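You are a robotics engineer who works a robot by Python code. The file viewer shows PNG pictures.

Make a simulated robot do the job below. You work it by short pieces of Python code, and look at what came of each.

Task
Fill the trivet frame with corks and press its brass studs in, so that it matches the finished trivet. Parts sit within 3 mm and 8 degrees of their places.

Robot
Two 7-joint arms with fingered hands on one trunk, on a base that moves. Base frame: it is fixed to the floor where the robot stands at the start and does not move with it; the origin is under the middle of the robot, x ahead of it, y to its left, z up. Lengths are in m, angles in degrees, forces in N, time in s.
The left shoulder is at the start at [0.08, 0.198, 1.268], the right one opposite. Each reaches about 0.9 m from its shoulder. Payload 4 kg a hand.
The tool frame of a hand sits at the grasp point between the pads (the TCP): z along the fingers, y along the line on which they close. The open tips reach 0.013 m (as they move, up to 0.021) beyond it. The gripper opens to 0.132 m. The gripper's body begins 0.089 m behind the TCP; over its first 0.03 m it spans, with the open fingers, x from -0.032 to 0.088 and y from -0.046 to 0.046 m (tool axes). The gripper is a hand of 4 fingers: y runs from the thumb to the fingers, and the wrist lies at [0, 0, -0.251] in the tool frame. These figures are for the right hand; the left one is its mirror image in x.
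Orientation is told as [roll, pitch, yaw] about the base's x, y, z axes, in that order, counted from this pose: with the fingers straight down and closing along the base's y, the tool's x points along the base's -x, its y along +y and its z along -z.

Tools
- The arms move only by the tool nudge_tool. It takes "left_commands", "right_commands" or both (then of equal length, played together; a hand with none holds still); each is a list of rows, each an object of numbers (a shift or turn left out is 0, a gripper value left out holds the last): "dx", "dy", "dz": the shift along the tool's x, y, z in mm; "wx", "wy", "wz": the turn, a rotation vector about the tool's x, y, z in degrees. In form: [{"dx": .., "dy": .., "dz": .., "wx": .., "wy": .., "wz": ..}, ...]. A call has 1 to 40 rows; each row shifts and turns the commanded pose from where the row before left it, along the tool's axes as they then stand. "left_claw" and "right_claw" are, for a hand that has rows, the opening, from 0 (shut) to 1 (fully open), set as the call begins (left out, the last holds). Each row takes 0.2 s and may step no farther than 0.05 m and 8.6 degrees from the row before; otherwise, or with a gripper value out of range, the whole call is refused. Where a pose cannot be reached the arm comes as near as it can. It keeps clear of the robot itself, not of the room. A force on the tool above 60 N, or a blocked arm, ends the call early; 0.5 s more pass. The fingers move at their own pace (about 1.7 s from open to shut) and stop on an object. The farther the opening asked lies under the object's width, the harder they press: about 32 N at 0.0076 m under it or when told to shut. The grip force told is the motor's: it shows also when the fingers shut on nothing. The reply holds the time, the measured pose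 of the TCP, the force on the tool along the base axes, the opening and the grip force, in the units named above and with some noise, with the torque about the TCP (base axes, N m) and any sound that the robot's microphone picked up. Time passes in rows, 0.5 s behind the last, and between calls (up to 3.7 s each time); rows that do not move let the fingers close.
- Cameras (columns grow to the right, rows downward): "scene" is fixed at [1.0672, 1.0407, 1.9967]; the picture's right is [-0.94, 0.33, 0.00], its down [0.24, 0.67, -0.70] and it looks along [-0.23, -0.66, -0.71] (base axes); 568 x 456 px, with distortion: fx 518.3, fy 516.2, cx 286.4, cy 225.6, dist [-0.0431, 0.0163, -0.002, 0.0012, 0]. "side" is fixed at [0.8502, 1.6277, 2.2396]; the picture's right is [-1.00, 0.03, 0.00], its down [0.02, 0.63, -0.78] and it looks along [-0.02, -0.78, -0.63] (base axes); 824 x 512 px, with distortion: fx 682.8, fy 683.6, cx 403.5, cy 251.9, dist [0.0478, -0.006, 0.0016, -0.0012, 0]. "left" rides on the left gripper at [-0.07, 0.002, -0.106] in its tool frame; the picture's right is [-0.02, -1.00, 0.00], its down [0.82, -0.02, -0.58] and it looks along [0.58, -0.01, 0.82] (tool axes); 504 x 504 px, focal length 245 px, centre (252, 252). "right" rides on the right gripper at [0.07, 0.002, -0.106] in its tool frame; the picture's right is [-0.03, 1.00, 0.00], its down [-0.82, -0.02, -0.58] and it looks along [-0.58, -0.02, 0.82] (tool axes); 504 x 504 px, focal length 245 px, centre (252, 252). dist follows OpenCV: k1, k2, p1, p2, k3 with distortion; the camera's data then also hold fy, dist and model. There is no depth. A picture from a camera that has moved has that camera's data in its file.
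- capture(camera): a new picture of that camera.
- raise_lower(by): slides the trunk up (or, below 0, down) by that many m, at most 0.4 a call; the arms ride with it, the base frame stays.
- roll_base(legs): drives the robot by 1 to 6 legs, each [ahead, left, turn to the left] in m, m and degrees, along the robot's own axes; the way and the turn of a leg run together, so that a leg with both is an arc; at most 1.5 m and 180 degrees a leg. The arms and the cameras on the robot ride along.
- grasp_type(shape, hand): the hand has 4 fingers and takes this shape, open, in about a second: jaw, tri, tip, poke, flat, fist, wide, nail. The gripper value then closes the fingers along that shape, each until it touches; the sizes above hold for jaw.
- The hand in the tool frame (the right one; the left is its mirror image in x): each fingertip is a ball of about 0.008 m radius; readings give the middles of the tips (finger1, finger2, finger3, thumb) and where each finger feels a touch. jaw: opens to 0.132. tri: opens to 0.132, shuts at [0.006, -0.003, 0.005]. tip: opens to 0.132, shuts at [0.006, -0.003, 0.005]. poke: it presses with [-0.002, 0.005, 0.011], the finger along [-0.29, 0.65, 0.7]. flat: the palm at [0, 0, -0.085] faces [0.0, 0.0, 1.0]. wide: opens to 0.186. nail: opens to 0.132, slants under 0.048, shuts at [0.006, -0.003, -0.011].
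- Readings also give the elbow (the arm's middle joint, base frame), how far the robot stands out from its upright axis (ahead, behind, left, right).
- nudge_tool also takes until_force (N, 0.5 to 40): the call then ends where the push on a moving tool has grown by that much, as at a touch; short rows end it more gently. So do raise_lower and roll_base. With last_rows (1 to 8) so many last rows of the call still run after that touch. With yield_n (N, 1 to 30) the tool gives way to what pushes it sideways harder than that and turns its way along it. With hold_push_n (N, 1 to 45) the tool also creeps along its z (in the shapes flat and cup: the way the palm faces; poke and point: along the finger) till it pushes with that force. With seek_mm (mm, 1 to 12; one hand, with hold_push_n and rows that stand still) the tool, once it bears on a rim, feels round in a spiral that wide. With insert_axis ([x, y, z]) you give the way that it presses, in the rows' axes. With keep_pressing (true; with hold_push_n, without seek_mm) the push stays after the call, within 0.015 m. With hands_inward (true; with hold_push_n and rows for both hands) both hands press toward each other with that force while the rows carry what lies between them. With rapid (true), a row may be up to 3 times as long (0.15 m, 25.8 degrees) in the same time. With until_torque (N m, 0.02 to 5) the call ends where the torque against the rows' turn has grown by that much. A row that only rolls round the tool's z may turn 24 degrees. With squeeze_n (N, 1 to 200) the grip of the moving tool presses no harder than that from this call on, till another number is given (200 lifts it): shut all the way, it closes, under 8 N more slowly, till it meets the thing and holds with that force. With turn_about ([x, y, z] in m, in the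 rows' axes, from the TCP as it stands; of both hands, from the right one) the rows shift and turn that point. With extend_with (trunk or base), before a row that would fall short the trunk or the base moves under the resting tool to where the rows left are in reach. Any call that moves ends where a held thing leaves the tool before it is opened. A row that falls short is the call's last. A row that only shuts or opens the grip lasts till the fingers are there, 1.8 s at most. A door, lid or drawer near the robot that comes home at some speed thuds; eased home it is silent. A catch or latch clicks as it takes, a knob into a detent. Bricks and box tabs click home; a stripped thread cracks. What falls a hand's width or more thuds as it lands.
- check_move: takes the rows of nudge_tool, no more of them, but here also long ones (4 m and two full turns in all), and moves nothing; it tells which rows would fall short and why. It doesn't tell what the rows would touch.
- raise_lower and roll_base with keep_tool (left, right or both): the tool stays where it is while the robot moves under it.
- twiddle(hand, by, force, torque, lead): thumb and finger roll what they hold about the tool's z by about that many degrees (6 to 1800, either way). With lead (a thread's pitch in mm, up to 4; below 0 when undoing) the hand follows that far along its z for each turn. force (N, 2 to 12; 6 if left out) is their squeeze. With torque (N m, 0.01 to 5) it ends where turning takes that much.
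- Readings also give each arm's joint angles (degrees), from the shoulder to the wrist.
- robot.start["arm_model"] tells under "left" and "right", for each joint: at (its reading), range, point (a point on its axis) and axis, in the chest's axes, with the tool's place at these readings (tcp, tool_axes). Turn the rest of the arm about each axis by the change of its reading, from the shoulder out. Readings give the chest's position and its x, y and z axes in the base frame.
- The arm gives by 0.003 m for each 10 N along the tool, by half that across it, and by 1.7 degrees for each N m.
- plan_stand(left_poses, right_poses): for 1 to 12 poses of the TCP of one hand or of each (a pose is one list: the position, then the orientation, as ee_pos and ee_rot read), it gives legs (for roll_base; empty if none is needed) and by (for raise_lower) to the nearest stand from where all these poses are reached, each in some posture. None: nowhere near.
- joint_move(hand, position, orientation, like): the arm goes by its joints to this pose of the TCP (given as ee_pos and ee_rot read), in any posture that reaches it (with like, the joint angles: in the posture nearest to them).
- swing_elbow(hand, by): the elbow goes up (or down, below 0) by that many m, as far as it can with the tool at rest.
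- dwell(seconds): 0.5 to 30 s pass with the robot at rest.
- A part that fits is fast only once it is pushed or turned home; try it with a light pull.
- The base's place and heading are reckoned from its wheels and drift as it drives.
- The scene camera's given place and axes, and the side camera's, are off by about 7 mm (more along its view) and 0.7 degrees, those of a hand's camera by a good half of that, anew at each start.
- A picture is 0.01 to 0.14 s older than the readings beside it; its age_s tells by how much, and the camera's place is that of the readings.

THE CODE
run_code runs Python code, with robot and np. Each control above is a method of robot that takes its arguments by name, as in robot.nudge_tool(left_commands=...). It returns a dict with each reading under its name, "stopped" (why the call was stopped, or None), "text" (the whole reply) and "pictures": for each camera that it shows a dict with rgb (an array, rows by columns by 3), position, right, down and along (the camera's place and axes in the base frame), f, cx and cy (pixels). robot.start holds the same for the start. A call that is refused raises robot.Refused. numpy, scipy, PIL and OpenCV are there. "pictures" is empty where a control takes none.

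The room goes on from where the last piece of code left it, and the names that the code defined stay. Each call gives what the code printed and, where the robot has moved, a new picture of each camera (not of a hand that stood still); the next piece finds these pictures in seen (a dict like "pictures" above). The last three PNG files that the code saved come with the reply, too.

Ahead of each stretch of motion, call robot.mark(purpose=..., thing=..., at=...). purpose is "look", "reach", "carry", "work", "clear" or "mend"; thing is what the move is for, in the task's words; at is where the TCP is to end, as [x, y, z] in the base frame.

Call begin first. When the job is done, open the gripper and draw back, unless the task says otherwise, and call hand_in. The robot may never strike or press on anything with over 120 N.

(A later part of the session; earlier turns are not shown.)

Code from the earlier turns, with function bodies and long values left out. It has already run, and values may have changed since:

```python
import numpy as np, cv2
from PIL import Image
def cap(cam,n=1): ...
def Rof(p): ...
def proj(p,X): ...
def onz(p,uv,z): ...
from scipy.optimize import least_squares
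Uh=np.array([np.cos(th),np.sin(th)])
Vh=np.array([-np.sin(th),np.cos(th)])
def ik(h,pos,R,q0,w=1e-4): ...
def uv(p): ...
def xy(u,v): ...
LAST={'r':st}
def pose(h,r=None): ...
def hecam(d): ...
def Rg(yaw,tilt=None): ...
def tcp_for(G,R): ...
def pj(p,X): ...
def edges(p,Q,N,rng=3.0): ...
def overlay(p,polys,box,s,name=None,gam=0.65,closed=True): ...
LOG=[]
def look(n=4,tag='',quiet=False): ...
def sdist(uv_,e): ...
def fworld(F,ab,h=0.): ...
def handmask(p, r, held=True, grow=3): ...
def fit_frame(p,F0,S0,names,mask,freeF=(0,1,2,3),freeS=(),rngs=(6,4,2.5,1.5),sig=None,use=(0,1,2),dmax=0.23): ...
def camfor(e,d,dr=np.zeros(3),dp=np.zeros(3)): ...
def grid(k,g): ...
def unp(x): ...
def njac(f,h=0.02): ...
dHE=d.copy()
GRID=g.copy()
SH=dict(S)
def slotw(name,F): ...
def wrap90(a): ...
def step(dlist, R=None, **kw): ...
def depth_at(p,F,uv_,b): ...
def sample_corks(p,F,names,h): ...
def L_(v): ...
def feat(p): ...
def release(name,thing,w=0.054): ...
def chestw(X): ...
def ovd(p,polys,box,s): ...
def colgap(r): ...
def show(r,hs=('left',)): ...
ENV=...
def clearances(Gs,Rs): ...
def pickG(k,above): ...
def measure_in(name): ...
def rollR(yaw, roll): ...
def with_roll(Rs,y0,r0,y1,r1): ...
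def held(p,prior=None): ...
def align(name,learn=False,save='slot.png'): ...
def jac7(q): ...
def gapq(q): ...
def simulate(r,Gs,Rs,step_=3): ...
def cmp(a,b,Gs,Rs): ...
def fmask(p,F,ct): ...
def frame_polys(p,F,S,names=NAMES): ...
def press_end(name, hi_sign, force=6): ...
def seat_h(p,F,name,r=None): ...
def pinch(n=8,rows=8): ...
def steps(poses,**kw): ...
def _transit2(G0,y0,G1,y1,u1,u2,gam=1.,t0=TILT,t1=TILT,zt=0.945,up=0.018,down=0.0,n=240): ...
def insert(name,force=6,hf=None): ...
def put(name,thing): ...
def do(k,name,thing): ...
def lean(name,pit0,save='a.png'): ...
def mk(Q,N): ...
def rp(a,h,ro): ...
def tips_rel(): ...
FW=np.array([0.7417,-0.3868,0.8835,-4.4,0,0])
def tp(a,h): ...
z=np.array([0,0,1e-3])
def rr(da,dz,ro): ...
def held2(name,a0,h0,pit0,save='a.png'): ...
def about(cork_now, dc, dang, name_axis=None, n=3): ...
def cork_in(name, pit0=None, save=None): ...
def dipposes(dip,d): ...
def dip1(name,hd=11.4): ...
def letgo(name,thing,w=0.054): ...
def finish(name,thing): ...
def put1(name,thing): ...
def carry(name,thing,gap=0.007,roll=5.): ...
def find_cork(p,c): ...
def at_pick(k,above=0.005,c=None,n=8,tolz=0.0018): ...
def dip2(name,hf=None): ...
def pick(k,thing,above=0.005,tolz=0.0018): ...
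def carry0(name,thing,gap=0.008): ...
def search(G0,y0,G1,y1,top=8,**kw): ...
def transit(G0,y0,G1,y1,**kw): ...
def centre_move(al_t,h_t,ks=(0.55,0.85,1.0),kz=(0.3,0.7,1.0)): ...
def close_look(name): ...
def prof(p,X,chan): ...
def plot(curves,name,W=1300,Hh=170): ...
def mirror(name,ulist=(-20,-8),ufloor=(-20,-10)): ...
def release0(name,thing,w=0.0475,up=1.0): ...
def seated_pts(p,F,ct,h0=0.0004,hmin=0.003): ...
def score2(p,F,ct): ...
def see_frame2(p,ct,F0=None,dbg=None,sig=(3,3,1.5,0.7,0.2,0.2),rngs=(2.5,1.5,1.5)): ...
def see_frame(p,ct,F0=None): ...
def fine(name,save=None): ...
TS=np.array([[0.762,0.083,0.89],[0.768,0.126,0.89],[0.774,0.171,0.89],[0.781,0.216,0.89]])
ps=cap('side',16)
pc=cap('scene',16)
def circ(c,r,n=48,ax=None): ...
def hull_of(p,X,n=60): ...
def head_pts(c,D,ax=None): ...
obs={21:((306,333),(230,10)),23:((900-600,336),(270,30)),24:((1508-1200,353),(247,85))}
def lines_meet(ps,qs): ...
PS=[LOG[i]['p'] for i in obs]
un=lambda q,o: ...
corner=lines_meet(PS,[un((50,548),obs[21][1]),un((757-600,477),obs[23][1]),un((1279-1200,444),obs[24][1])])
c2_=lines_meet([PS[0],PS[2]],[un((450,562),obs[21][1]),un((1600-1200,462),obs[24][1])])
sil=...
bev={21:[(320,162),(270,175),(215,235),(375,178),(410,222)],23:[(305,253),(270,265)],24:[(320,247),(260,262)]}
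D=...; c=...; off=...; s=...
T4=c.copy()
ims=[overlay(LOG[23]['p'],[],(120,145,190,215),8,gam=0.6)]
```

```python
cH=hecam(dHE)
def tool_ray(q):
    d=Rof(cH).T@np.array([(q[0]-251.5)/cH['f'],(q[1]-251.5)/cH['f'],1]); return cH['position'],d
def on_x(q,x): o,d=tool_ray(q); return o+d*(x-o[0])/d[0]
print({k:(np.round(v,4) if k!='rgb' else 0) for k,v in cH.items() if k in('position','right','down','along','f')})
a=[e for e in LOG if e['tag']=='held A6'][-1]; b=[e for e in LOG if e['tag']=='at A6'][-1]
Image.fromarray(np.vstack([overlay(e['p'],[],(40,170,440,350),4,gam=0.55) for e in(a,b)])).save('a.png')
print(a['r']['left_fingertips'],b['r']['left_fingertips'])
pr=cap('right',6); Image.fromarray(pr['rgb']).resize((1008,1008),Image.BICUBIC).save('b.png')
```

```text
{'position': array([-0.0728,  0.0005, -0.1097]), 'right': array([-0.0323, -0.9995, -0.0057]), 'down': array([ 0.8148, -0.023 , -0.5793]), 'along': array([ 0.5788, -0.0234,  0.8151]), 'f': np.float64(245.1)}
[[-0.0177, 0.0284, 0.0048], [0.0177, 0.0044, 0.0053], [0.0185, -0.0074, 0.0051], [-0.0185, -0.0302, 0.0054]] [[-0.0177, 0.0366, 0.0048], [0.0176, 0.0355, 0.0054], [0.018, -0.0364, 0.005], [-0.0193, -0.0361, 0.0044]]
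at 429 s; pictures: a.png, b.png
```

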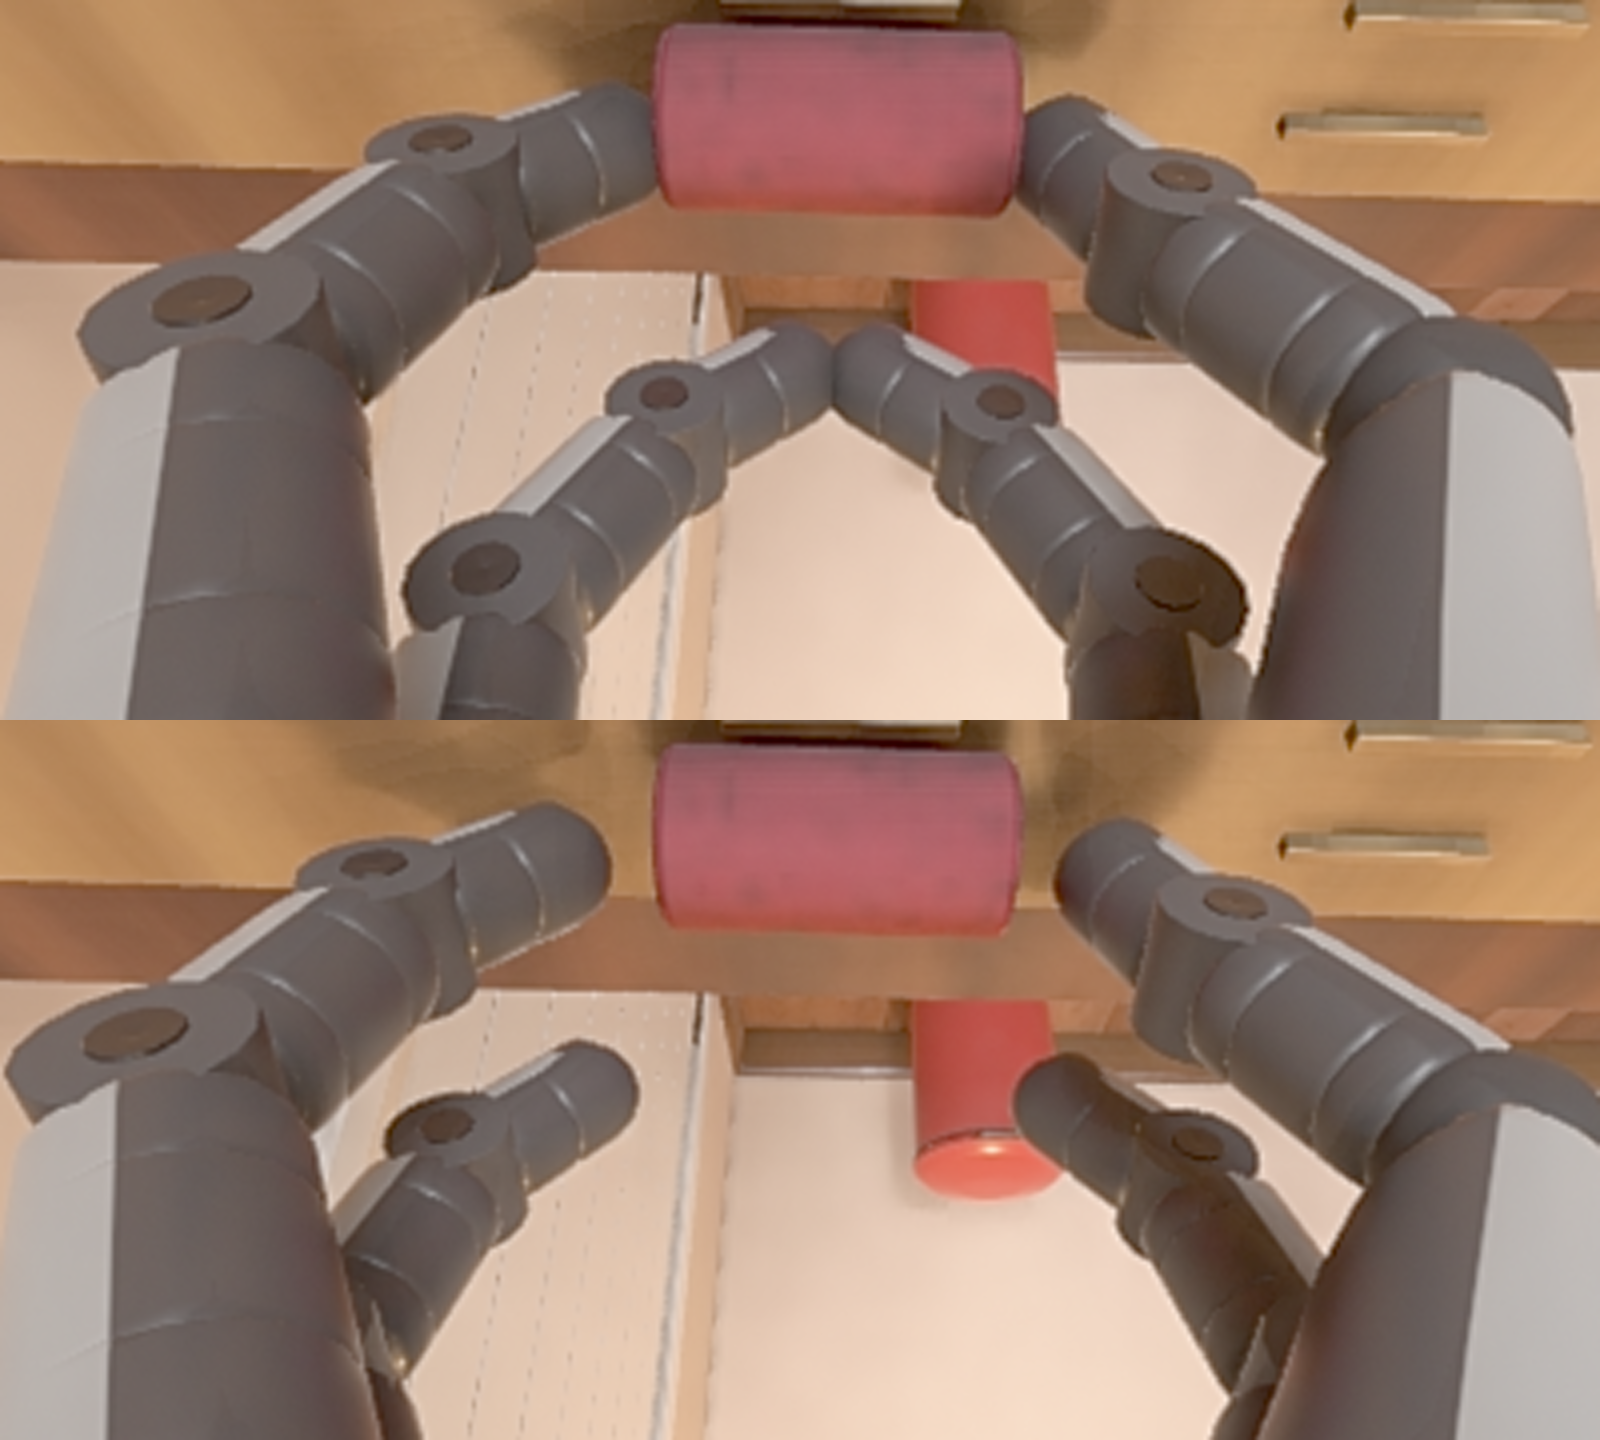

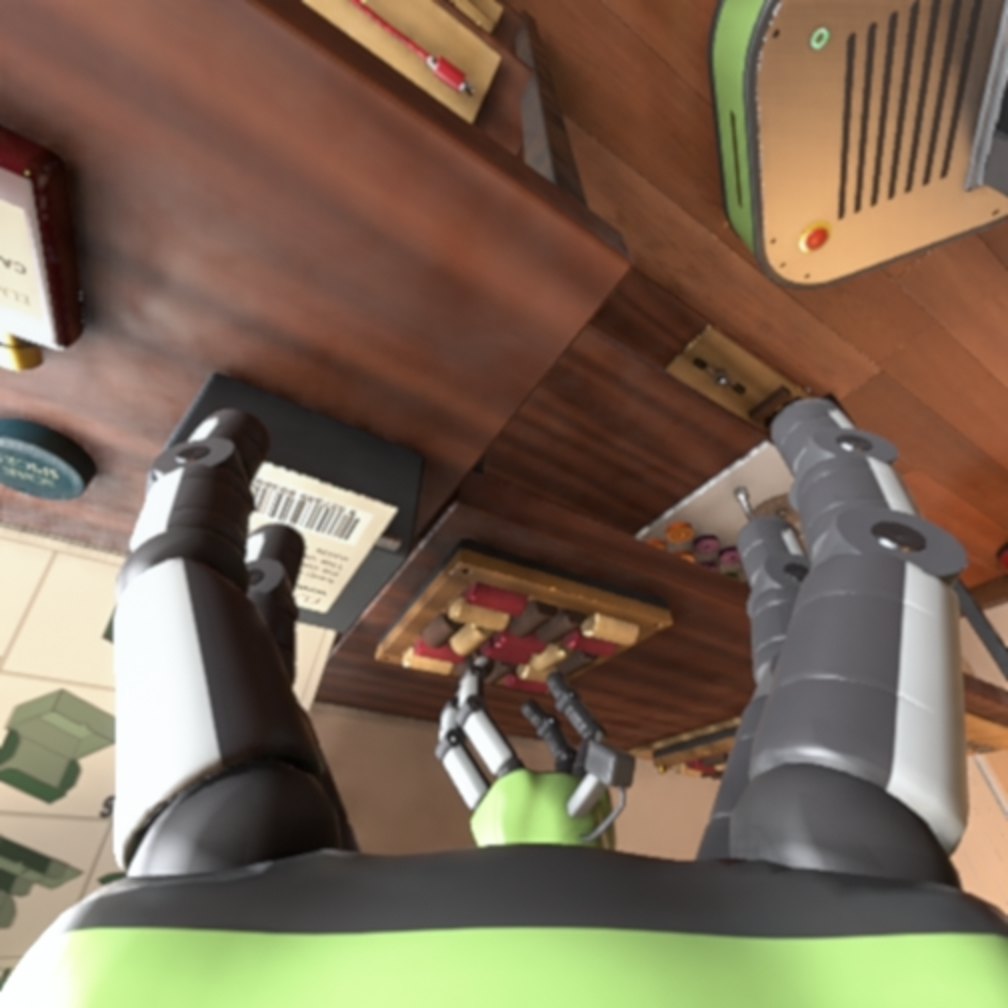

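```python
for lab,q,x,tipp in(('near f1 pinch',(150,205),-0.018,(28.4,5)),('near thumb pinch',(335,214.3),-0.018,(-30.2,5)),('far f2 shut',(206.3,268.5),0.018,(5,5)),('far f3 shut',(290,270.3),0.018,(-7,5)),('near f1 open',(133.8,205.8),-0.018,(36.6,5)),('near thumb open',(348.8,215.8),-0.018,(-36.1,5))):
    for dx in(0.009,0.0105):
        X=on_x(np.array(q)-0.4,x-dx)*1e3; print(lab,dx,X.round(1),'slant',round(np.degrees(np.arctan2(abs(X[1])-abs(tipp[0]),tipp[1]-X[2])),1),'len',round(np.hypot(abs(X[1])-abs(tipp[0]),tipp[1]-X[2]),1))
# right hand, jaw shape, nominal mount
o=np.array([0.07,0.002,-0.106]); Rr=np.array([[-0.03,1.0,0.0],[-0.82,-0.02,-0.58],[-0.58,-0.02,0.82]])
for q in((191/2,453/2),(853/2,444/2)):
    d=Rr.T@np.array([(q[0]-252)/245,(q[1]-252)/245,1]); X=(o+d*(0.018+0.0095-o[0])/d[0])*1e3; print('jaw',X.round(1),'slant',round(np.degrees(np.arctan2(abs(X[1])-74,5-X[2])),1))
print(robot.start['text'][:1500])
```

```text
near f1 pinch 0.009 [-27.   42.1 -12.3] slant 38.4 len 22.1
near f1 pinch 0.0105 [-28.5  40.8 -15.5] slant 31.1 len 24.0
near thumb pinch 0.009 [-27.  -36.5 -16.5] slant 16.4 len 22.4
near thumb pinch 0.0105 [-28.5 -35.3 -19.6] slant 11.8 len 25.1
far f2 shut 0.009 [  9.   21.1 -10.5] slant 46.2 len 22.3
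far f2 shut 0.0105 [  7.5  20.7 -12.3] slant 42.3 len 23.4
far f3 shut 0.009 [  9.  -22.7 -10.5] slant 45.4 len 22.0
far f3 shut 0.0105 [  7.5 -22.3 -12.3] slant 41.4 len 23.1
near f1 open 0.009 [-27.   48.5 -13.6] slant 32.7 len 22.1
near f1 open 0.0105 [-28.5  47.  -16.7] slant 25.5 len 24.1
near thumb open 0.009 [-27.  -42.1 -17.6] slant 14.8 len 23.3
near thumb open 0.0105 [-28.5 -40.7 -20.6] slant 10.1 len 26.0
jaw [ 27.5 -56.7 -27.3] slant -28.2
jaw [ 27.5  60.9 -30.4] slant -20.3
time: 0.0
left_ee_pos: [0.5388, 0.3408, 1.0672]
left_ee_rot: [0.0, 0.1, 0.1]
left_ft_force: [0.2, -0.2, 0.2]
left_moment: [-0.06, -0.01, -0.01]
left_width: 0.1321
left_gripper_force: 0.1
left_shape: jaw
left_fingertips: [[-0.0182, 0.0737, 0.0048], [0.0176, 0.0735, 0.0051], [0.0178, -0.0735, 0.005], [-0.0173, -0.0732, 0.0051]]
left_joint angles: [17.2, 18.0, 95.8, 4.5, 74.2, -164.0, 147.0]
left_elbow: [0.2625, 0.251, 1.2102]
right_ee_pos: [0.5176, -0.0901, 0.987]
right_ee_rot: [0.0, 0.2, 0.0]
right_ft_force: [-0.3, -0.4, 0.2]
right_moment: [-0.03, 0.01, -0.04]
right_width: 0.132
right_gripper_force: 0.0
right_shape: jaw
right_fingertips: [[0.0175, 0.0741, 0.0048], [-0.0172, 0.0737, 0.0053], [-0.0184, -0.0745, 0.0052], [0.018, -0.0744, 0.0051]]
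right_joint angles: [-13.9, -2.7, 89.7, 31.1, 105.7, 164.0, 29.6]
right_elbow: [0.231, -0.1613, 1.1282]
trunk travel left (down, up): [-0.677, 0.163]
robot x, y, heading: [0.0028, 0.0018, 0.1]
stands out: [0.634, 0.275, 0.423, 0.279]
chest position: [0.0036, -0.0007, 1.2687]
chest axes: [[1.0, 0.0, -0.0026], [0.0, 1.0, -0.0007], [0.0026, 0.0007, 1.0]]
at 429 s; pictures: none, as the robot has not moved
```

```python
Image.fromarray(np.hstack([cv2.resize((255*(pc['f32'][20:400,190:470]/255)**0.6).astype(np.uint8),None,fx=3,fy=3,interpolation=cv2.INTER_CUBIC),cv2.resize((255*(ps['f32'][40:420,350:630]/255)**0.6).astype(np.uint8),None,fx=3,fy=3,interpolation=cv2.INTER_CUBIC)])).save('a.png')
print(Uh,Vh,[ (j['range']) for j in robot.start['arm_model']['left']['joints']] if 'joints' in robot.start['arm_model']['left'] else robot.start['arm_model']['left'])
```

```text
[ 0.99357186 -0.11320321] [0.11320321 0.99357186] {'at': [17.19, 17.99, 95.78, 4.45, 74.25, -163.98, 147.04], 'range': [[-107.0, 107.0], [-66.0, 124.0], [-26.0, 95.0], [2.0, 147.0], [-164.0, 164.0], [-164.0, 164.0], [-172.0, 172.0]], 'point': [[0.0764, 0.1966, 0.1005], [0.0767, 0.1967, 0.0005], [0.1267, 0.2121, -0.1591], [0.2594, 0.2532, -0.0581], [0.3578, 0.2836, -0.0434], [0.5322, 0.3376, 0.0552], [0.5325, 0.3378, -0.0148]], 'axis': [[-0.0026, -0.0007, 1.0], [0.2956, -0.9553, 0.0001], [0.2956, -0.9553, 0.0001], [0.2956, -0.9553, 0.0001], [-0.8405, -0.2602, -0.4752], [-0.7293, -0.4717, 0.4956], [-0.005, -0.0021, 1.0]], 'slides': [False, False, False, False, False, False, False], 'tcp': [0.5334, 0.3381, -0.1961], 'tool_axes': [[-1.0, 0.0006, -0.0049], [0.0006, 1.0, 0.0021], [0.005, 0.0021, -1.0]]}
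at 429 s; pictures: a.png
```

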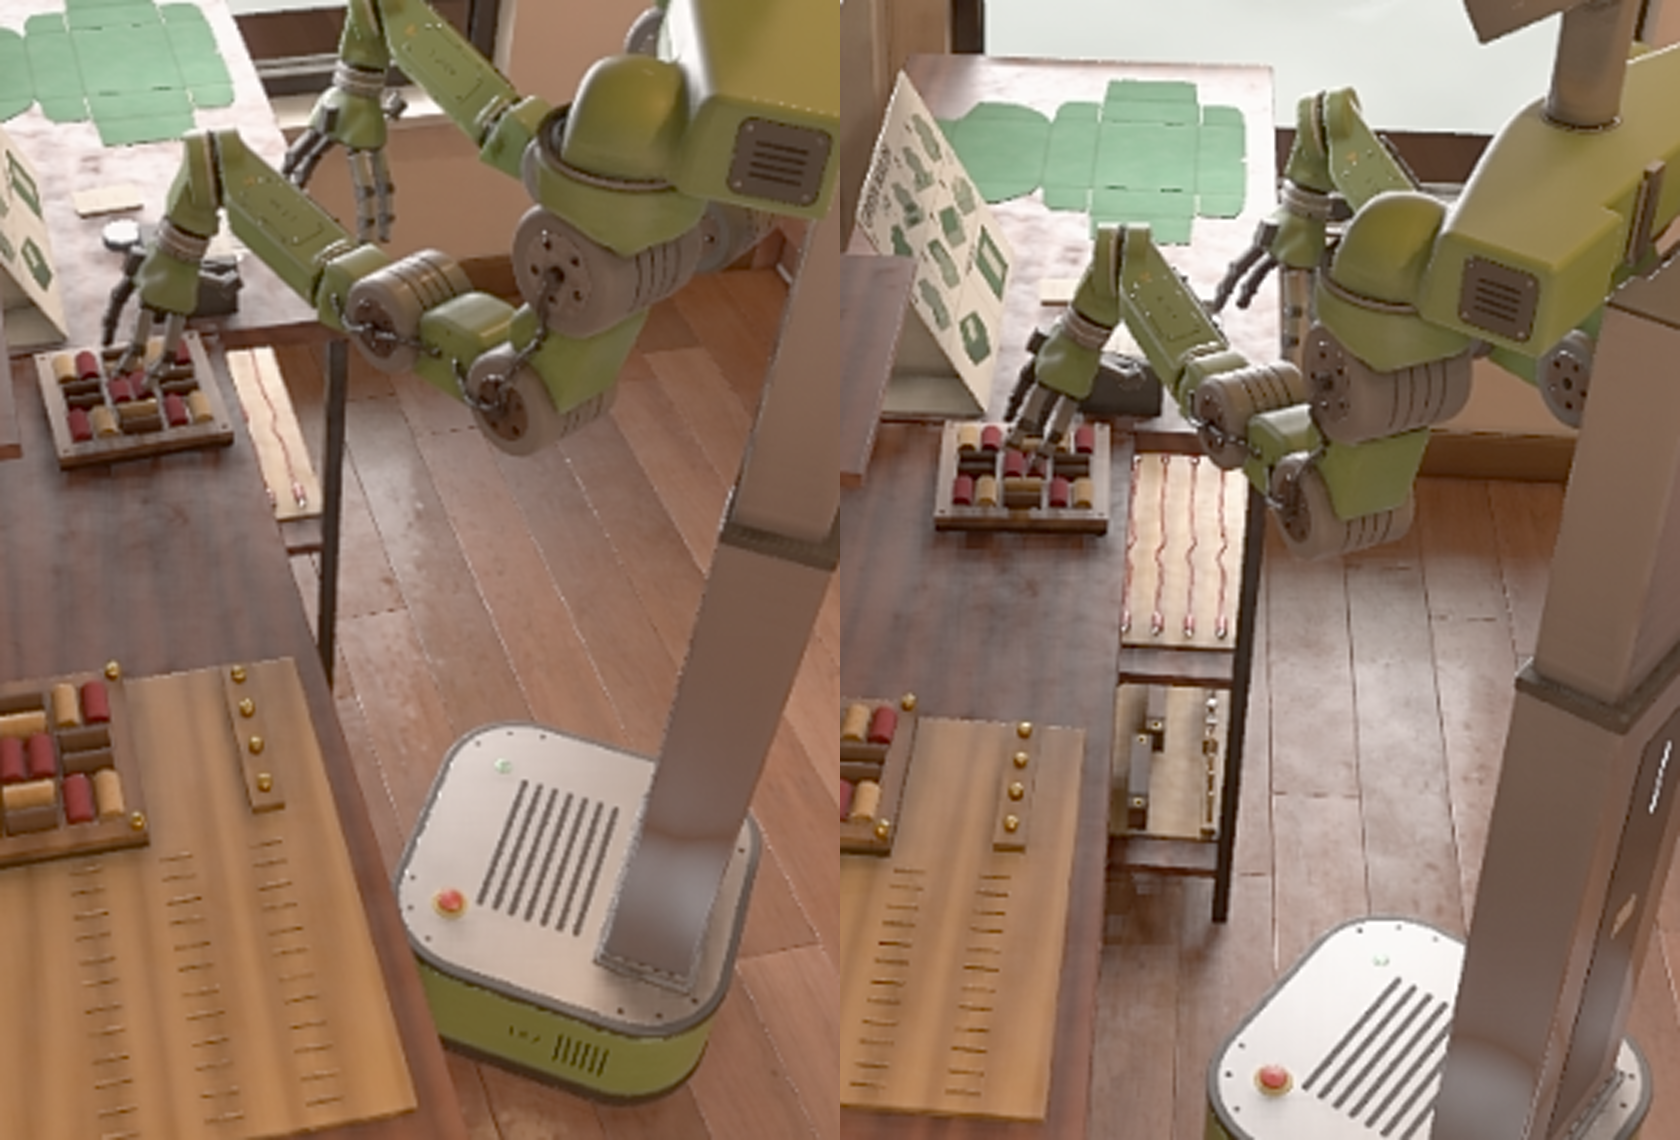

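```python
leg=onz(ps,[(476.7,346.7)],0.0)[0]; print('leg foot',leg.round(3),uv(leg).round(3))
print('table2 front edge',[uv(x).round(3) for x in onz(ps,[(350+(1272-840)/3,40+66/3),(350+(1280-840)/3,40+340/3)],0.865)])
print('base front corner',[uv(x).round(3) for x in onz(ps,[(350+(1345-840)/3,40+925/3),(350+(1207-840)/3,40+1090/3)],0.2)])
r=LAST['r']; print(r['robot x, y, heading'],r['stands out'],r['chest position'])
def stand(us,vs,hd):
    c,s=np.cos(np.radians(hd)),np.sin(np.radians(hd)); Rb_=np.array([[c,-s,0],[s,c,0],[0,0,1]]); b=xy(us,vs)-(Rb_@[0.079,0.198,0])[:2]
    return np.r_[b+(Rb_@[0.0036,0,0])[:2],1.313],Rb_,b
def ikw(G,R,st,q0):
    ch_,Rb_,b=st; return ik('left',Rb_.T@(tcp_for(G,R)-ch_),Rb_.T@R,q0)
HO={k:fworld(FW,[(a*SH['H'],b*SH['H'])])[0] for k,(a,b) in dict(h1=(1,-1),h2=(-1,-1),h3=(1,1),h4=(-1,1)).items()}
ax_=(TS[3]-TS[0]); ax_/=np.linalg.norm(ax_); TS=np.array([T4-0.045*k*ax_ for k in(3,2,1,0)]); print(TS.round(4),{k:v.round(4) for k,v in HO.items()})
q0=np.array(r['left_joint angles'])
for us,vs,hd in((0.434,0.159,-41.2),(0.385,-0.03,-41),(0.385,-0.03,-55),(0.385,0.0,-50),(0.37,-0.02,-50)):
    st=stand(us,vs,hd); print('stand',us,vs,hd,'base uv',uv(st[2]).round(3),'leg in base axes',(st[1].T@(leg-np.r_[st[2],0]))[:2].round(2),'right hand uv',uv(np.r_[st[2],0]+st[1]@[0.492,-0.278,0]).round(2))
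    for nm,G,yaw in(('t1',TS[0],-98),('t4',TS[3],-98),('h4',HO['h4'],-95),('h4',HO['h4'],-185),('h3',HO['h3'],-140),('h3',HO['h3'],-185),('h2',HO['h2'],-185),('h1',HO['h1'],-185),('h1',HO['h1'],-230)):
        G=np.r_[G[:2],0.895]; R=Rg(yaw,15); q,e1_,e2_=ikw(G,R,st,q0); print('   ',nm,yaw,q.round(0),'err %.3f'%e1_,'col %.3f'%gapq(q),'shelf %.3f'%clearances([G],[R])[0])
```

```text
leg foot [ 0.467 -0.479  0.   ] [ 0.518 -0.423]
table2 front edge [array([ 0.496, -1.511]), array([ 0.499, -0.639])]
base front corner [array([ 0.363, -0.238]), array([0.547, 0.057])]
[0.2594, 0.0123, -41.2] [0.677, 0.275, 0.288, 0.401] [0.263, 0.0106, 1.3103]
[[0.7618 0.0838 0.892 ]
 [0.7682 0.1284 0.892 ]
 [0.7745 0.1729 0.892 ]
 [0.7809 0.2174 0.892 ]] {'h1': array([ 0.825 , -0.4825,  0.8836]), 'h2': array([ 0.6439, -0.4686,  0.8836]), 'h3': array([ 0.8389, -0.3014,  0.8836]), 'h4': array([ 0.6578, -0.2875,  0.8836])}
stand 0.434 0.159 -41.2 base uv [0.256 0.041] leg in base axes [ 0.48 -0.23] right hand uv [ 0.5  -0.47]
    t1 -98 [  28.  -52.   95.   61.   33. -132.   50.] err 0.000 col 0.000 shelf 0.142
    t4 -98 [  52.  -42.   86.   64.   31. -127.   23.] err 0.000 col 0.005 shelf 0.225
    h4 -95 [ -24.    5.   84.    2.   40. -131.  107.] err 0.000 col 0.099 shelf 0.173
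    h4 -185 [ -27.  -17.   80.   41.   27. -120.   11.] err 0.000 col 0.073 shelf 0.188
    h3 -140 [ -10.   31.   49.   12.   22. -112.   38.] err 0.000 col 0.174 shelf 0.005
    h3 -185 [  -9.   17.   56.   25.   23. -106.  -12.] err 0.000 col 0.141 shelf 0.012
    h2 -185 [ -35.   42.   34.   14.   18. -103.   13.] err 0.000 col 0.169 shelf 0.178
    h1 -185 [-19.  74. -12.  19.   9. -75. -11.] err 0.008 col 0.236 shelf 0.004
    h1 -230 [-17.  74. -12.  19.  18. -72. -61.] err 0.005 col 0.240 shelf 0.000
stand 0.385 -0.03 -41 base uv [ 0.208 -0.148] leg in base axes [ 0.41 -0.05] right hand uv [ 0.46 -0.66]
    t1 -98 [  57.  -26.   83.   48.   28. -122.   15.] err 0.000 col 0.036 shelf 0.142
    t4 -98 [  73.   -4.   71.   35.   26. -114.   -4.] err 0.000 col 0.083 shelf 0.225
    h4 -95 [  -3.  -34.   95.   39.   43. -142.   91.] err 0.000 col 0.021 shelf 0.173
    h4 -185 [  -1.  -42.   76.   77.   34. -123.  -12.] err 0.000 col 0.017 shelf 0.188
    h3 -140 [  10.    5.   69.   25.   24. -115.   18.] err 0.000 col 0.124 shelf 0.005
    h3 -185 [  13.   -2.   67.   39.   30. -110.  -32.] err 0.000 col 0.105 shelf 0.012
    h2 -185 [ -20.  -10.   75.   38.   27. -116.    3.] err 0.000 col 0.071 shelf 0.178
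    h1 -185 [  -4.   31.   43.   21.   21. -100.  -18.] err 0.000 col 0.182 shelf 0.004
    h1 -230 [  -1.   27.   43.   28.   33. -100.  -67.] err 0.000 col 0.176 shelf 0.000
stand 0.385 -0.03 -55 base uv [ 0.184 -0.102] leg in base axes [0.46 0.04] right hand uv [ 0.3  -0.65]
    t1 -98 [  71.  -26.   83.   48.   28. -122.   15.] err 0.000 col 0.057 shelf 0.142
    t4 -98 [  87.   -3.   71.   35.   26. -114.   -4.] err 0.000 col 0.091 shelf 0.225
    h4 -95 [  11.  -33.   95.   39.   43. -142.   91.] err 0.000 col 0.017 shelf 0.173
    h4 -185 [  13.  -42.   76.   77.   34. -123.  -12.] err 0.000 col 0.000 shelf 0.188
    h3 -140 [  24.    6.   69.   25.   24. -115.   18.] err 0.000 col 0.130 shelf 0.005
    h3 -185 [  27.   -2.   66.   39.   30. -110.  -32.] err 0.000 col 0.109 shelf 0.012
    h2 -185 [  -6.  -10.   75.   38.   27. -116.    3.] err 0.000 col 0.069 shelf 0.178
    h1 -185 [  10.   31.   43.   20.   21. -100.  -19.] err 0.000 col 0.195 shelf 0.004
    h1 -230 [  13.   28.   43.   28.   33. -100.  -68.] err 0.000 col 0.188 shelf 0.000
stand 0.385 0.0 -50 base uv [ 0.191 -0.089] leg in base axes [ 0.47 -0.02] right hand uv [ 0.36 -0.63]
    t1 -98 [  62.  -29.   85.   49.   29. -124.   20.] err 0.000 col 0.038 shelf 0.142
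    t4 -98 [  79.   -9.   75.   38.   26. -116.   -0.] err 0.000 col 0.080 shelf 0.225
    h4 -95 [   3.  -28.   95.   32.   43. -141.   94.] err 0.000 col 0.025 shelf 0.173
    h4 -185 [   4.  -38.   78.   71.   33. -123.   -9.] err 0.000 col 0.004 shelf 0.188
    h3 -140 [  16.   10.   66.   22.   24. -115.   21.] err 0.000 col 0.141 shelf 0.005
    h3 -185 [  18.    2.   65.   37.   29. -109.  -29.] err 0.000 col 0.118 shelf 0.012
    h2 -185 [ -13.   -2.   72.   32.   25. -115.    4.] err 0.000 col 0.086 shelf 0.178
    h1 -185 [  2.  40.  34.  18.  19. -97. -17.] err 0.000 col 0.209 shelf 0.004
    h1 -230 [  6.  35.  36.  24.  31. -97. -67.] err 0.000 col 0.200 shelf 0.000
stand 0.37 -0.02 -50 base uv [ 0.176 -0.109] leg in base axes [0.46 0.01] right hand uv [ 0.34 -0.65]
    t1 -98 [  64.  -23.   83.   44.   28. -122.   17.] err 0.000 col 0.049 shelf 0.142
    t4 -98 [  80.   -2.   70.   33.   25. -114.   -2.] err 0.000 col 0.088 shelf 0.225
    h4 -95 [   7.  -28.   95.   32.   41. -139.   89.] err 0.000 col 0.027 shelf 0.173
    h4 -185 [   8.  -38.   77.   72.   33. -122.  -13.] err 0.000 col 0.004 shelf 0.188
    h3 -140 [  18.   12.   64.   22.   23. -114.   18.] err 0.000 col 0.146 shelf 0.005
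    h3 -185 [  21.    4.   64.   36.   29. -108.  -32.] err 0.000 col 0.124 shelf 0.012
    h2 -185 [ -10.   -5.   72.   34.   26. -115.    2.] err 0.000 col 0.081 shelf 0.178
    h1 -185 [  5.  39.  35.  18.  20. -97. -20.] err 0.000 col 0.210 shelf 0.004
    h1 -230 [  8.  35.  36.  25.  32. -97. -69.] err 0.000 col 0.203 shelf 0.000
at 429 s; pictures: none, as the robot has not moved
```

```python
print(np.unique(ENV[:,2].round(3)),ENV.min(0),ENV.max(0))
for us,vs,hd in((0.385,-0.06,-41.2),(0.385,-0.06,-48),(0.375,-0.05,-45)):
    st=stand(us,vs,hd); print('stand',us,vs,hd,'base uv',uv(st[2]).round(3),'leg in base axes',(st[1].T@(leg-np.r_[st[2],0]))[:2].round(2),'right hand uv',uv(np.r_[st[2],0]+st[1]@[0.492,-0.278,0]).round(2))
    for nm,G,yaw in(('t1',TS[0],-98),('t2',TS[1],-98),('t3',TS[2],-130),('t4',TS[3],-130),('h4',HO['h4'],-95),('h4',HO['h4'],-70),('h3',HO['h3'],-160),('h3',HO['h3'],-185),('h2',HO['h2'],-185),('h2',HO['h2'],-150),('h1',HO['h1'],-185)):
        G=np.r_[G[:2],0.895]; R=Rg(yaw,25); q,e1_,e2_=ikw(G,R,st,q0); print('   ',nm,yaw,q.round(0),'err %.3f'%e1_,'col %.3f'%gapq(q),'shelf %.3f'%clearances([G],[R])[0])
```

```text
[-0.303 -0.302 -0.3   -0.299 -0.297 -0.296 -0.295 -0.294 -0.293 -0.292
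 -0.29  -0.289 -0.287 -0.284 -0.283 -0.281 -0.28  -0.279 -0.278 -0.276
 -0.275 -0.274 -0.27  -0.269 -0.268 -0.266 -0.265 -0.264 -0.262 -0.261
 -0.26  -0.259 -0.258 -0.257 -0.256 -0.255 -0.253 -0.252 -0.249 -0.248
 -0.247 -0.246 -0.245 -0.244 -0.243 -0.24  -0.238 -0.237 -0.236 -0.234
 -0.233 -0.231 -0.23  -0.229 -0.228 -0.225 -0.223 -0.222 -0.221 -0.22
 -0.219 -0.218 -0.217 -0.215 -0.214 -0.212 -0.211 -0.21  -0.209 -0.208
 -0.207 -0.206 -0.205 -0.204 -0.203 -0.202 -0.199 -0.198 -0.197 -0.195
 -0.193 -0.191 -0.19  -0.189 -0.188 -0.185 -0.174 -0.163 -0.16  -0.152
 -0.148 -0.141 -0.135 -0.13  -0.122 -0.11  -0.098 -0.09  -0.085 -0.05 ] [-0.098      -0.072      -0.30294109] [ 0.06   0.072 -0.05 ]
stand 0.385 -0.06 -41.2 base uv [ 0.207 -0.178] leg in base axes [ 0.4  -0.02] right hand uv [ 0.45 -0.69]
    t1 -98 [  56.  -25.   77.   54.   16. -117.   12.] err 0.000 col 0.035 shelf 0.124
    t2 -98 [  62.  -20.   74.   51.   15. -114.    5.] err 0.000 col 0.050 shelf 0.139
    t3 -130 [  73.  -18.   67.   60.   24. -103.  -40.] err 0.000 col 0.065 shelf 0.210
    t4 -130 [  77.  -11.   65.   53.   25. -100.  -46.] err 0.000 col 0.077 shelf 0.236
    h4 -95 [  -4.  -31.   95.   34.   41. -150.   96.] err 0.000 col 0.025 shelf 0.169
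    h4 -70 [   1.  -23.   95.   23.   57. -160.  127.] err 0.000 col 0.036 shelf 0.131
    h3 -160 [  10.  -10.   69.   44.   15. -107.   -7.] err 0.000 col 0.080 shelf 0.030
    h3 -185 [  14.  -14.   67.   55.   22. -101.  -38.] err 0.000 col 0.070 shelf 0.038
    h2 -185 [ -22.  -22.   74.   53.   16. -113.    2.] err 0.000 col 0.066 shelf 0.204
    h2 -150 [ -24.   -9.   80.   28.   18. -124.   45.] err 0.000 col 0.075 shelf 0.189
    h1 -185 [ -5.  13.  55.  31.  13. -96. -20.] err 0.000 col 0.132 shelf 0.029
stand 0.385 -0.06 -48 base uv [ 0.195 -0.156] leg in base axes [0.42 0.01] right hand uv [ 0.38 -0.69]
    t1 -98 [  63.  -25.   77.   54.   16. -117.   12.] err 0.000 col 0.044 shelf 0.124
    t2 -98 [  69.  -20.   74.   51.   15. -113.    5.] err 0.000 col 0.059 shelf 0.139
    t3 -130 [  79.  -18.   67.   60.   24. -103.  -40.] err 0.000 col 0.076 shelf 0.210
    t4 -130 [  84.  -11.   65.   53.   25. -100.  -46.] err 0.000 col 0.086 shelf 0.236
    h4 -95 [   3.  -31.   95.   34.   41. -149.   96.] err 0.000 col 0.017 shelf 0.169
    h4 -70 [   7.  -23.   95.   23.   57. -160.  127.] err 0.000 col 0.041 shelf 0.131
    h3 -160 [  17.  -10.   69.   44.   15. -107.   -7.] err 0.000 col 0.084 shelf 0.030
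    h3 -185 [  21.  -14.   67.   55.   22. -101.  -38.] err 0.000 col 0.072 shelf 0.038
    h2 -185 [ -16.  -22.   74.   53.   16. -113.    2.] err 0.000 col 0.053 shelf 0.204
    h2 -150 [ -17.   -9.   80.   28.   18. -124.   45.] err 0.000 col 0.071 shelf 0.189
    h1 -185 [  2.  13.  55.  31.  13. -96. -20.] err 0.000 col 0.139 shelf 0.029
stand 0.375 -0.05 -45 base uv [ 0.19  -0.156] leg in base axes [ 0.42 -0.  ] right hand uv [ 0.4  -0.68]
    t1 -98 [  58.  -24.   77.   52.   16. -118.   14.] err 0.000 col 0.039 shelf 0.124
    t2 -98 [  64.  -19.   75.   49.   15. -114.    7.] err 0.000 col 0.053 shelf 0.139
    t3 -130 [  74.  -18.   68.   59.   23. -103.  -39.] err 0.000 col 0.068 shelf 0.210
    t4 -130 [  79.  -11.   65.   53.   24. -100.  -44.] err 0.000 col 0.079 shelf 0.236
    h4 -95 [  -0.  -27.   95.   28.   39. -147.   94.] err 0.000 col 0.027 shelf 0.169
    h4 -70 [   4.  -18.   95.   16.   53. -155.  123.] err 0.000 col 0.052 shelf 0.131
    h3 -160 [  13.   -6.   68.   41.   14. -106.   -7.] err 0.000 col 0.093 shelf 0.030
    h3 -185 [  17.  -11.   66.   51.   22. -100.  -37.] err 0.000 col 0.080 shelf 0.038
    h2 -185 [ -18.  -18.   73.   50.   16. -112.    2.] err 0.000 col 0.060 shelf 0.204
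    h2 -150 [ -20.   -5.   77.   26.   18. -123.   44.] err 0.000 col 0.080 shelf 0.189
    h1 -185 [ -1.  18.  52.  28.  12. -95. -20.] err 0.000 col 0.149 shelf 0.029
at 429 s; pictures: none, as the robot has not moved
```

```python
def margin(G,yaw,st,qs):
    R=Rg(yaw,25); q,e1_,e2_=ikw(G,R,st,qs); rad=np.linalg.norm((tcp_for(G,R)+R@[0,0,-0.251]-(st[0]+st[1]@[0.076,0.197,0]))[:2])
    return min(gapq(q),0.07,0.63-rad,0.02+(95-q[2])*0.004,0.02+(150-abs(q[5]))*0.002,(0.07 if e1_<0.001 else -1)),q
qs0=np.array([10,-10,70,40,20,-110,0.])
for us,vs,hd in((0.385,0.03,-41.2),(0.385,0.03,-30),(0.385,0.0,-41.2),(0.385,0.0,-30),(0.365,0.0,-41.2),(0.365,-0.02,-35),(0.35,-0.03,-41.2)):
    st=stand(us,vs,hd); s=''
    for nm,G,yaws in(('t1',TS[0],(-98,-70)),('t2',TS[1],(-98,)),('t4',TS[3],(-130,)),('h4',HO['h4'],(-185,-150,-120,-95)),('h3',HO['h3'],(-175,)),('h2',HO['h2'],(-185,)),('h1',HO['h1'],(-190,))):
        s+=' '+nm+':'+'/'.join('%d'%(1e3*margin(np.r_[G[:2],0.895],y,st,qs0)[0]) for y in yaws)
    print(us,vs,hd,s,'rh',uv(np.r_[st[2],0]+st[1]@[0.492,-0.278,0]).round(2))
```

```text
0.385 0.03 -41.2  t1:12/31 t2:19 t4:49 h4:56/51/21/20 h3:70 h2:70 h1:59 rh [ 0.45 -0.6 ]
0.385 0.03 -30  t1:18/31 t2:24 t4:32 h4:70/51/20/20 h3:70 h2:70 h1:59 rh [ 0.57 -0.57]
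0.385 0.0 -41.2  t1:14/39 t2:28 t4:59 h4:46/51/20/20 h3:70 h2:70 h1:70 rh [ 0.45 -0.63]
0.385 0.0 -30  t1:21/44 t2:28 t4:43 h4:70/51/20/20 h3:70 h2:70 h1:70 rh [ 0.57 -0.6 ]
0.365 0.0 -41.2  t1:27/57 t2:37 t4:61 h4:37/46/24/20 h3:70 h2:70 h1:66 rh [ 0.43 -0.63]
0.365 -0.02 -35  t1:34/61 t2:43 t4:60 h4:48/58/20/20 h3:70 h2:70 h1:70 rh [ 0.5  -0.64]
0.35 -0.03 -41.2  t1:43/63 t2:55 t4:70 h4:19/33/26/20 h3:70 h2:70 h1:70 rh [ 0.42 -0.66]
at 429 s; pictures: none, as the robot has not moved
```

```python
st=stand(0.380,0.025,-38.2); x0,y0,h0=LAST['r']['robot x, y, heading']; dW=st[2]-[x0,y0]; hm=np.radians(h0+1.5)
legv=[float(dW@[np.cos(hm),np.sin(hm)]),float(dW@[-np.sin(hm),np.cos(hm)]),3.0]; print(legv)
robot.mark(purpose='reach',thing='brass stud',at=L_(pose('left')[0]+[0,0,0.03]))
r=step([5*z,10*z,10*z,4*z])
pb=look(6,'before step'); Fb,er,n=see_frame2(pb,None,FW,rngs=(2.5,1.5,1.5)); print(Fb.round(4),er,n)
r=robot.roll_base(legs=[legv],keep_tool='left'); show(r); print(r['robot x, y, heading'],r['chest position'],r['right_ee_pos'],'column gap',colgap(r))
pa=look(6,'after step'); Fa,er,n=see_frame2(pa,None,Fb,dbg='a.png',rngs=(4,2.5,1.5,1.5)); print(Fa.round(4),er,n)
```

```text
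[0.0387660651952588, -0.14616698288846205, 3.0]
t 429.7 left [0.741, -0.3894, 0.9596] [-0.1, 25.5, 175.2] F [0.3, -0.8, -0.7] w 0.0475 g 0.0 q [-28.6, 15.2, 63.0, 25.9, 14.1, -112.9, 8.7]
before step G [ 0.7272 -0.3882  0.9468] read-cmd [-1.6  1.7 -2.8] [ 0.05 -0.51 -0.11]
[ 0.7422 -0.3853  0.884  -4.5547 -0.3188 -0.0401] 0.20951166314331945 87
t 433.2 left [0.7417, -0.3814, 0.9612] [-0.1, 25.2, 175.8] F [1.0, 0.0, -0.2] w 0.0475 g 0.0 q [-17.1, -10.2, 78.6, 41.8, 18.5, -114.2, -5.5]
[0.2018, -0.1185, -37.8] [0.199, -0.1216, 1.3113] [0.4116, -0.6434, 0.9893] column gap 0.06899668559433313
after step G [ 0.7278 -0.3804  0.9485] read-cmd [-1.   9.6 -1.2] [ 0.07 -0.21  0.49]
[ 0.7399 -0.3838  0.8876 -4.3486  0.4687  0.6643] 0.29060633807852254 92
at 433 s; pictures: scene, right, left, side, a.png
```

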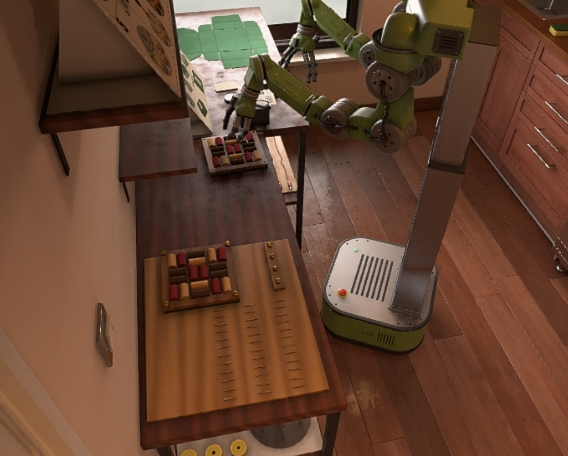

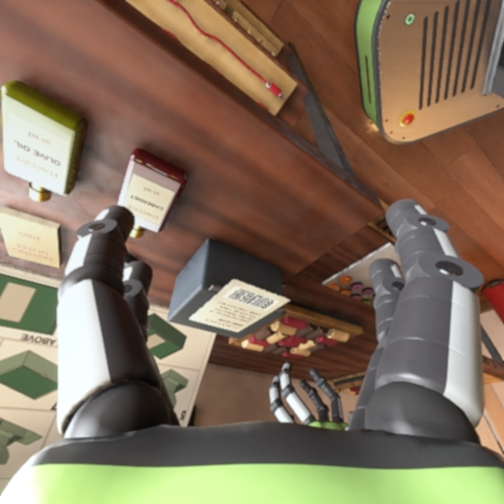

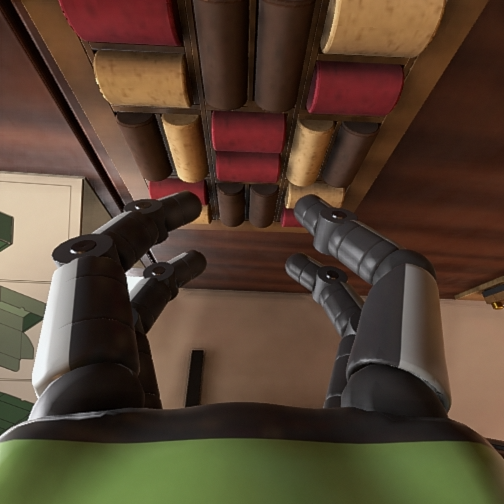

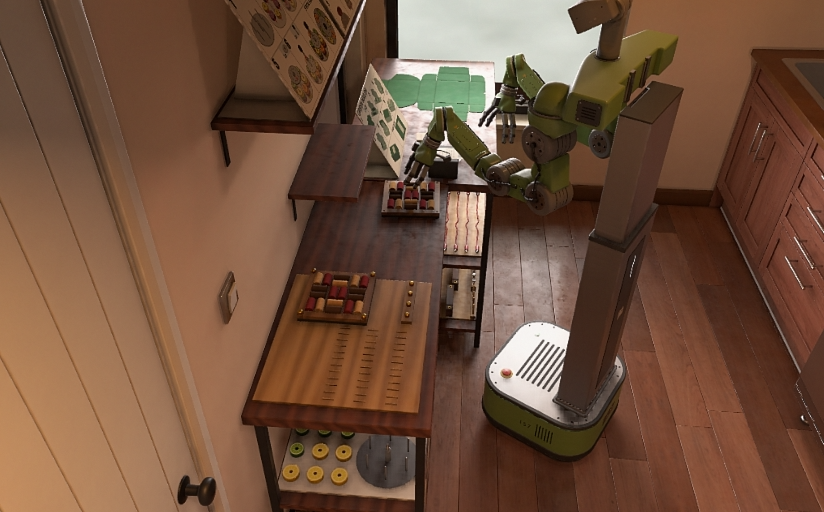

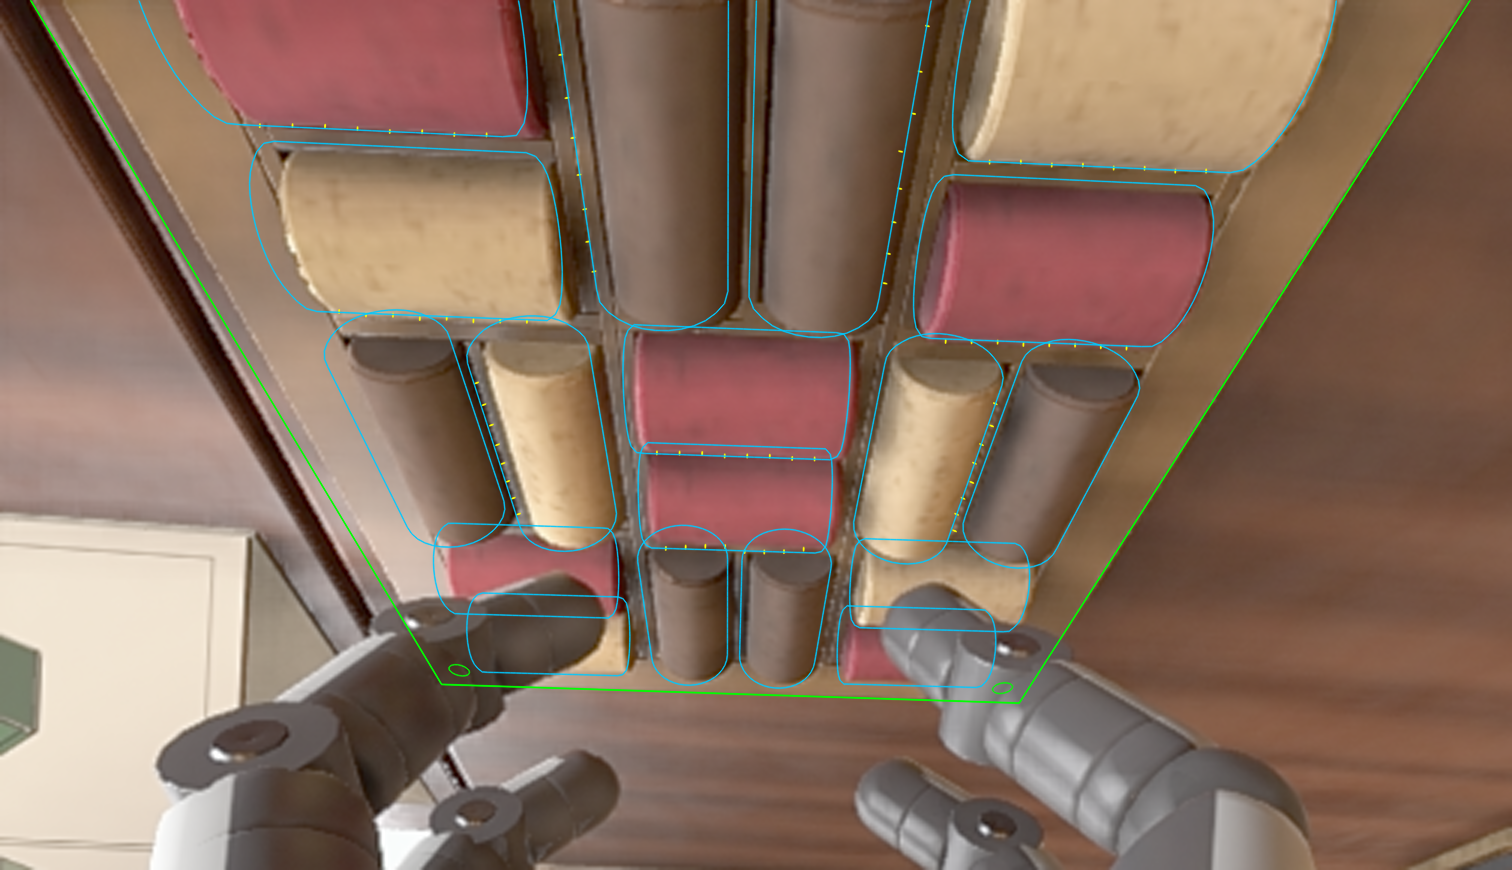

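```python
out=[]
for du in(-3,0,3):
  for dv in(1,3,5):
    F0=Fb.copy(); F0[:2]+=du*1e-3*Uh+dv*1e-3*Vh; F0[4:]=0; F,er,n=see_frame2(pa,None,F0,sig=(4,4,0.5,0.7,0.1,0.1),rngs=(3,2,1.5)); out.append((er,F)); print(du,dv,F[:4].round(4).tolist(),round(er,2),n)
Fa=min(out,key=lambda a:a[0])[1]; Fa,er,n=see_frame2(pa,None,Fa,dbg='a.png'); print(Fa.round(4),er)
```

```text
-3 1 [0.7407, -0.3814, 0.8849, -4.094] 0.26 87
-3 3 [0.7402, -0.3812, 0.8852, -4.442] 0.17 87
-3 5 [0.7403, -0.3812, 0.8851, -4.4203] 0.19 87
0 1 [0.7398, -0.3837, 0.8883, -4.5579] 0.31 92
0 3 [0.7416, -0.3813, 0.8853, -4.4671] 0.19 86
0 5 [0.7416, -0.3813, 0.8853, -4.4657] 0.18 86
3 1 [0.7444, -0.3853, 0.8837, -4.5191] 0.22 66
3 3 [0.7442, -0.3816, 0.8852, -4.5649] 0.16 86
3 5 [0.7442, -0.3816, 0.8852, -4.5612] 0.16 86
[ 0.7442 -0.3816  0.8852 -4.5656 -0.1462  0.0307] 0.14688262214739534
at 433 s; pictures: a.png
```

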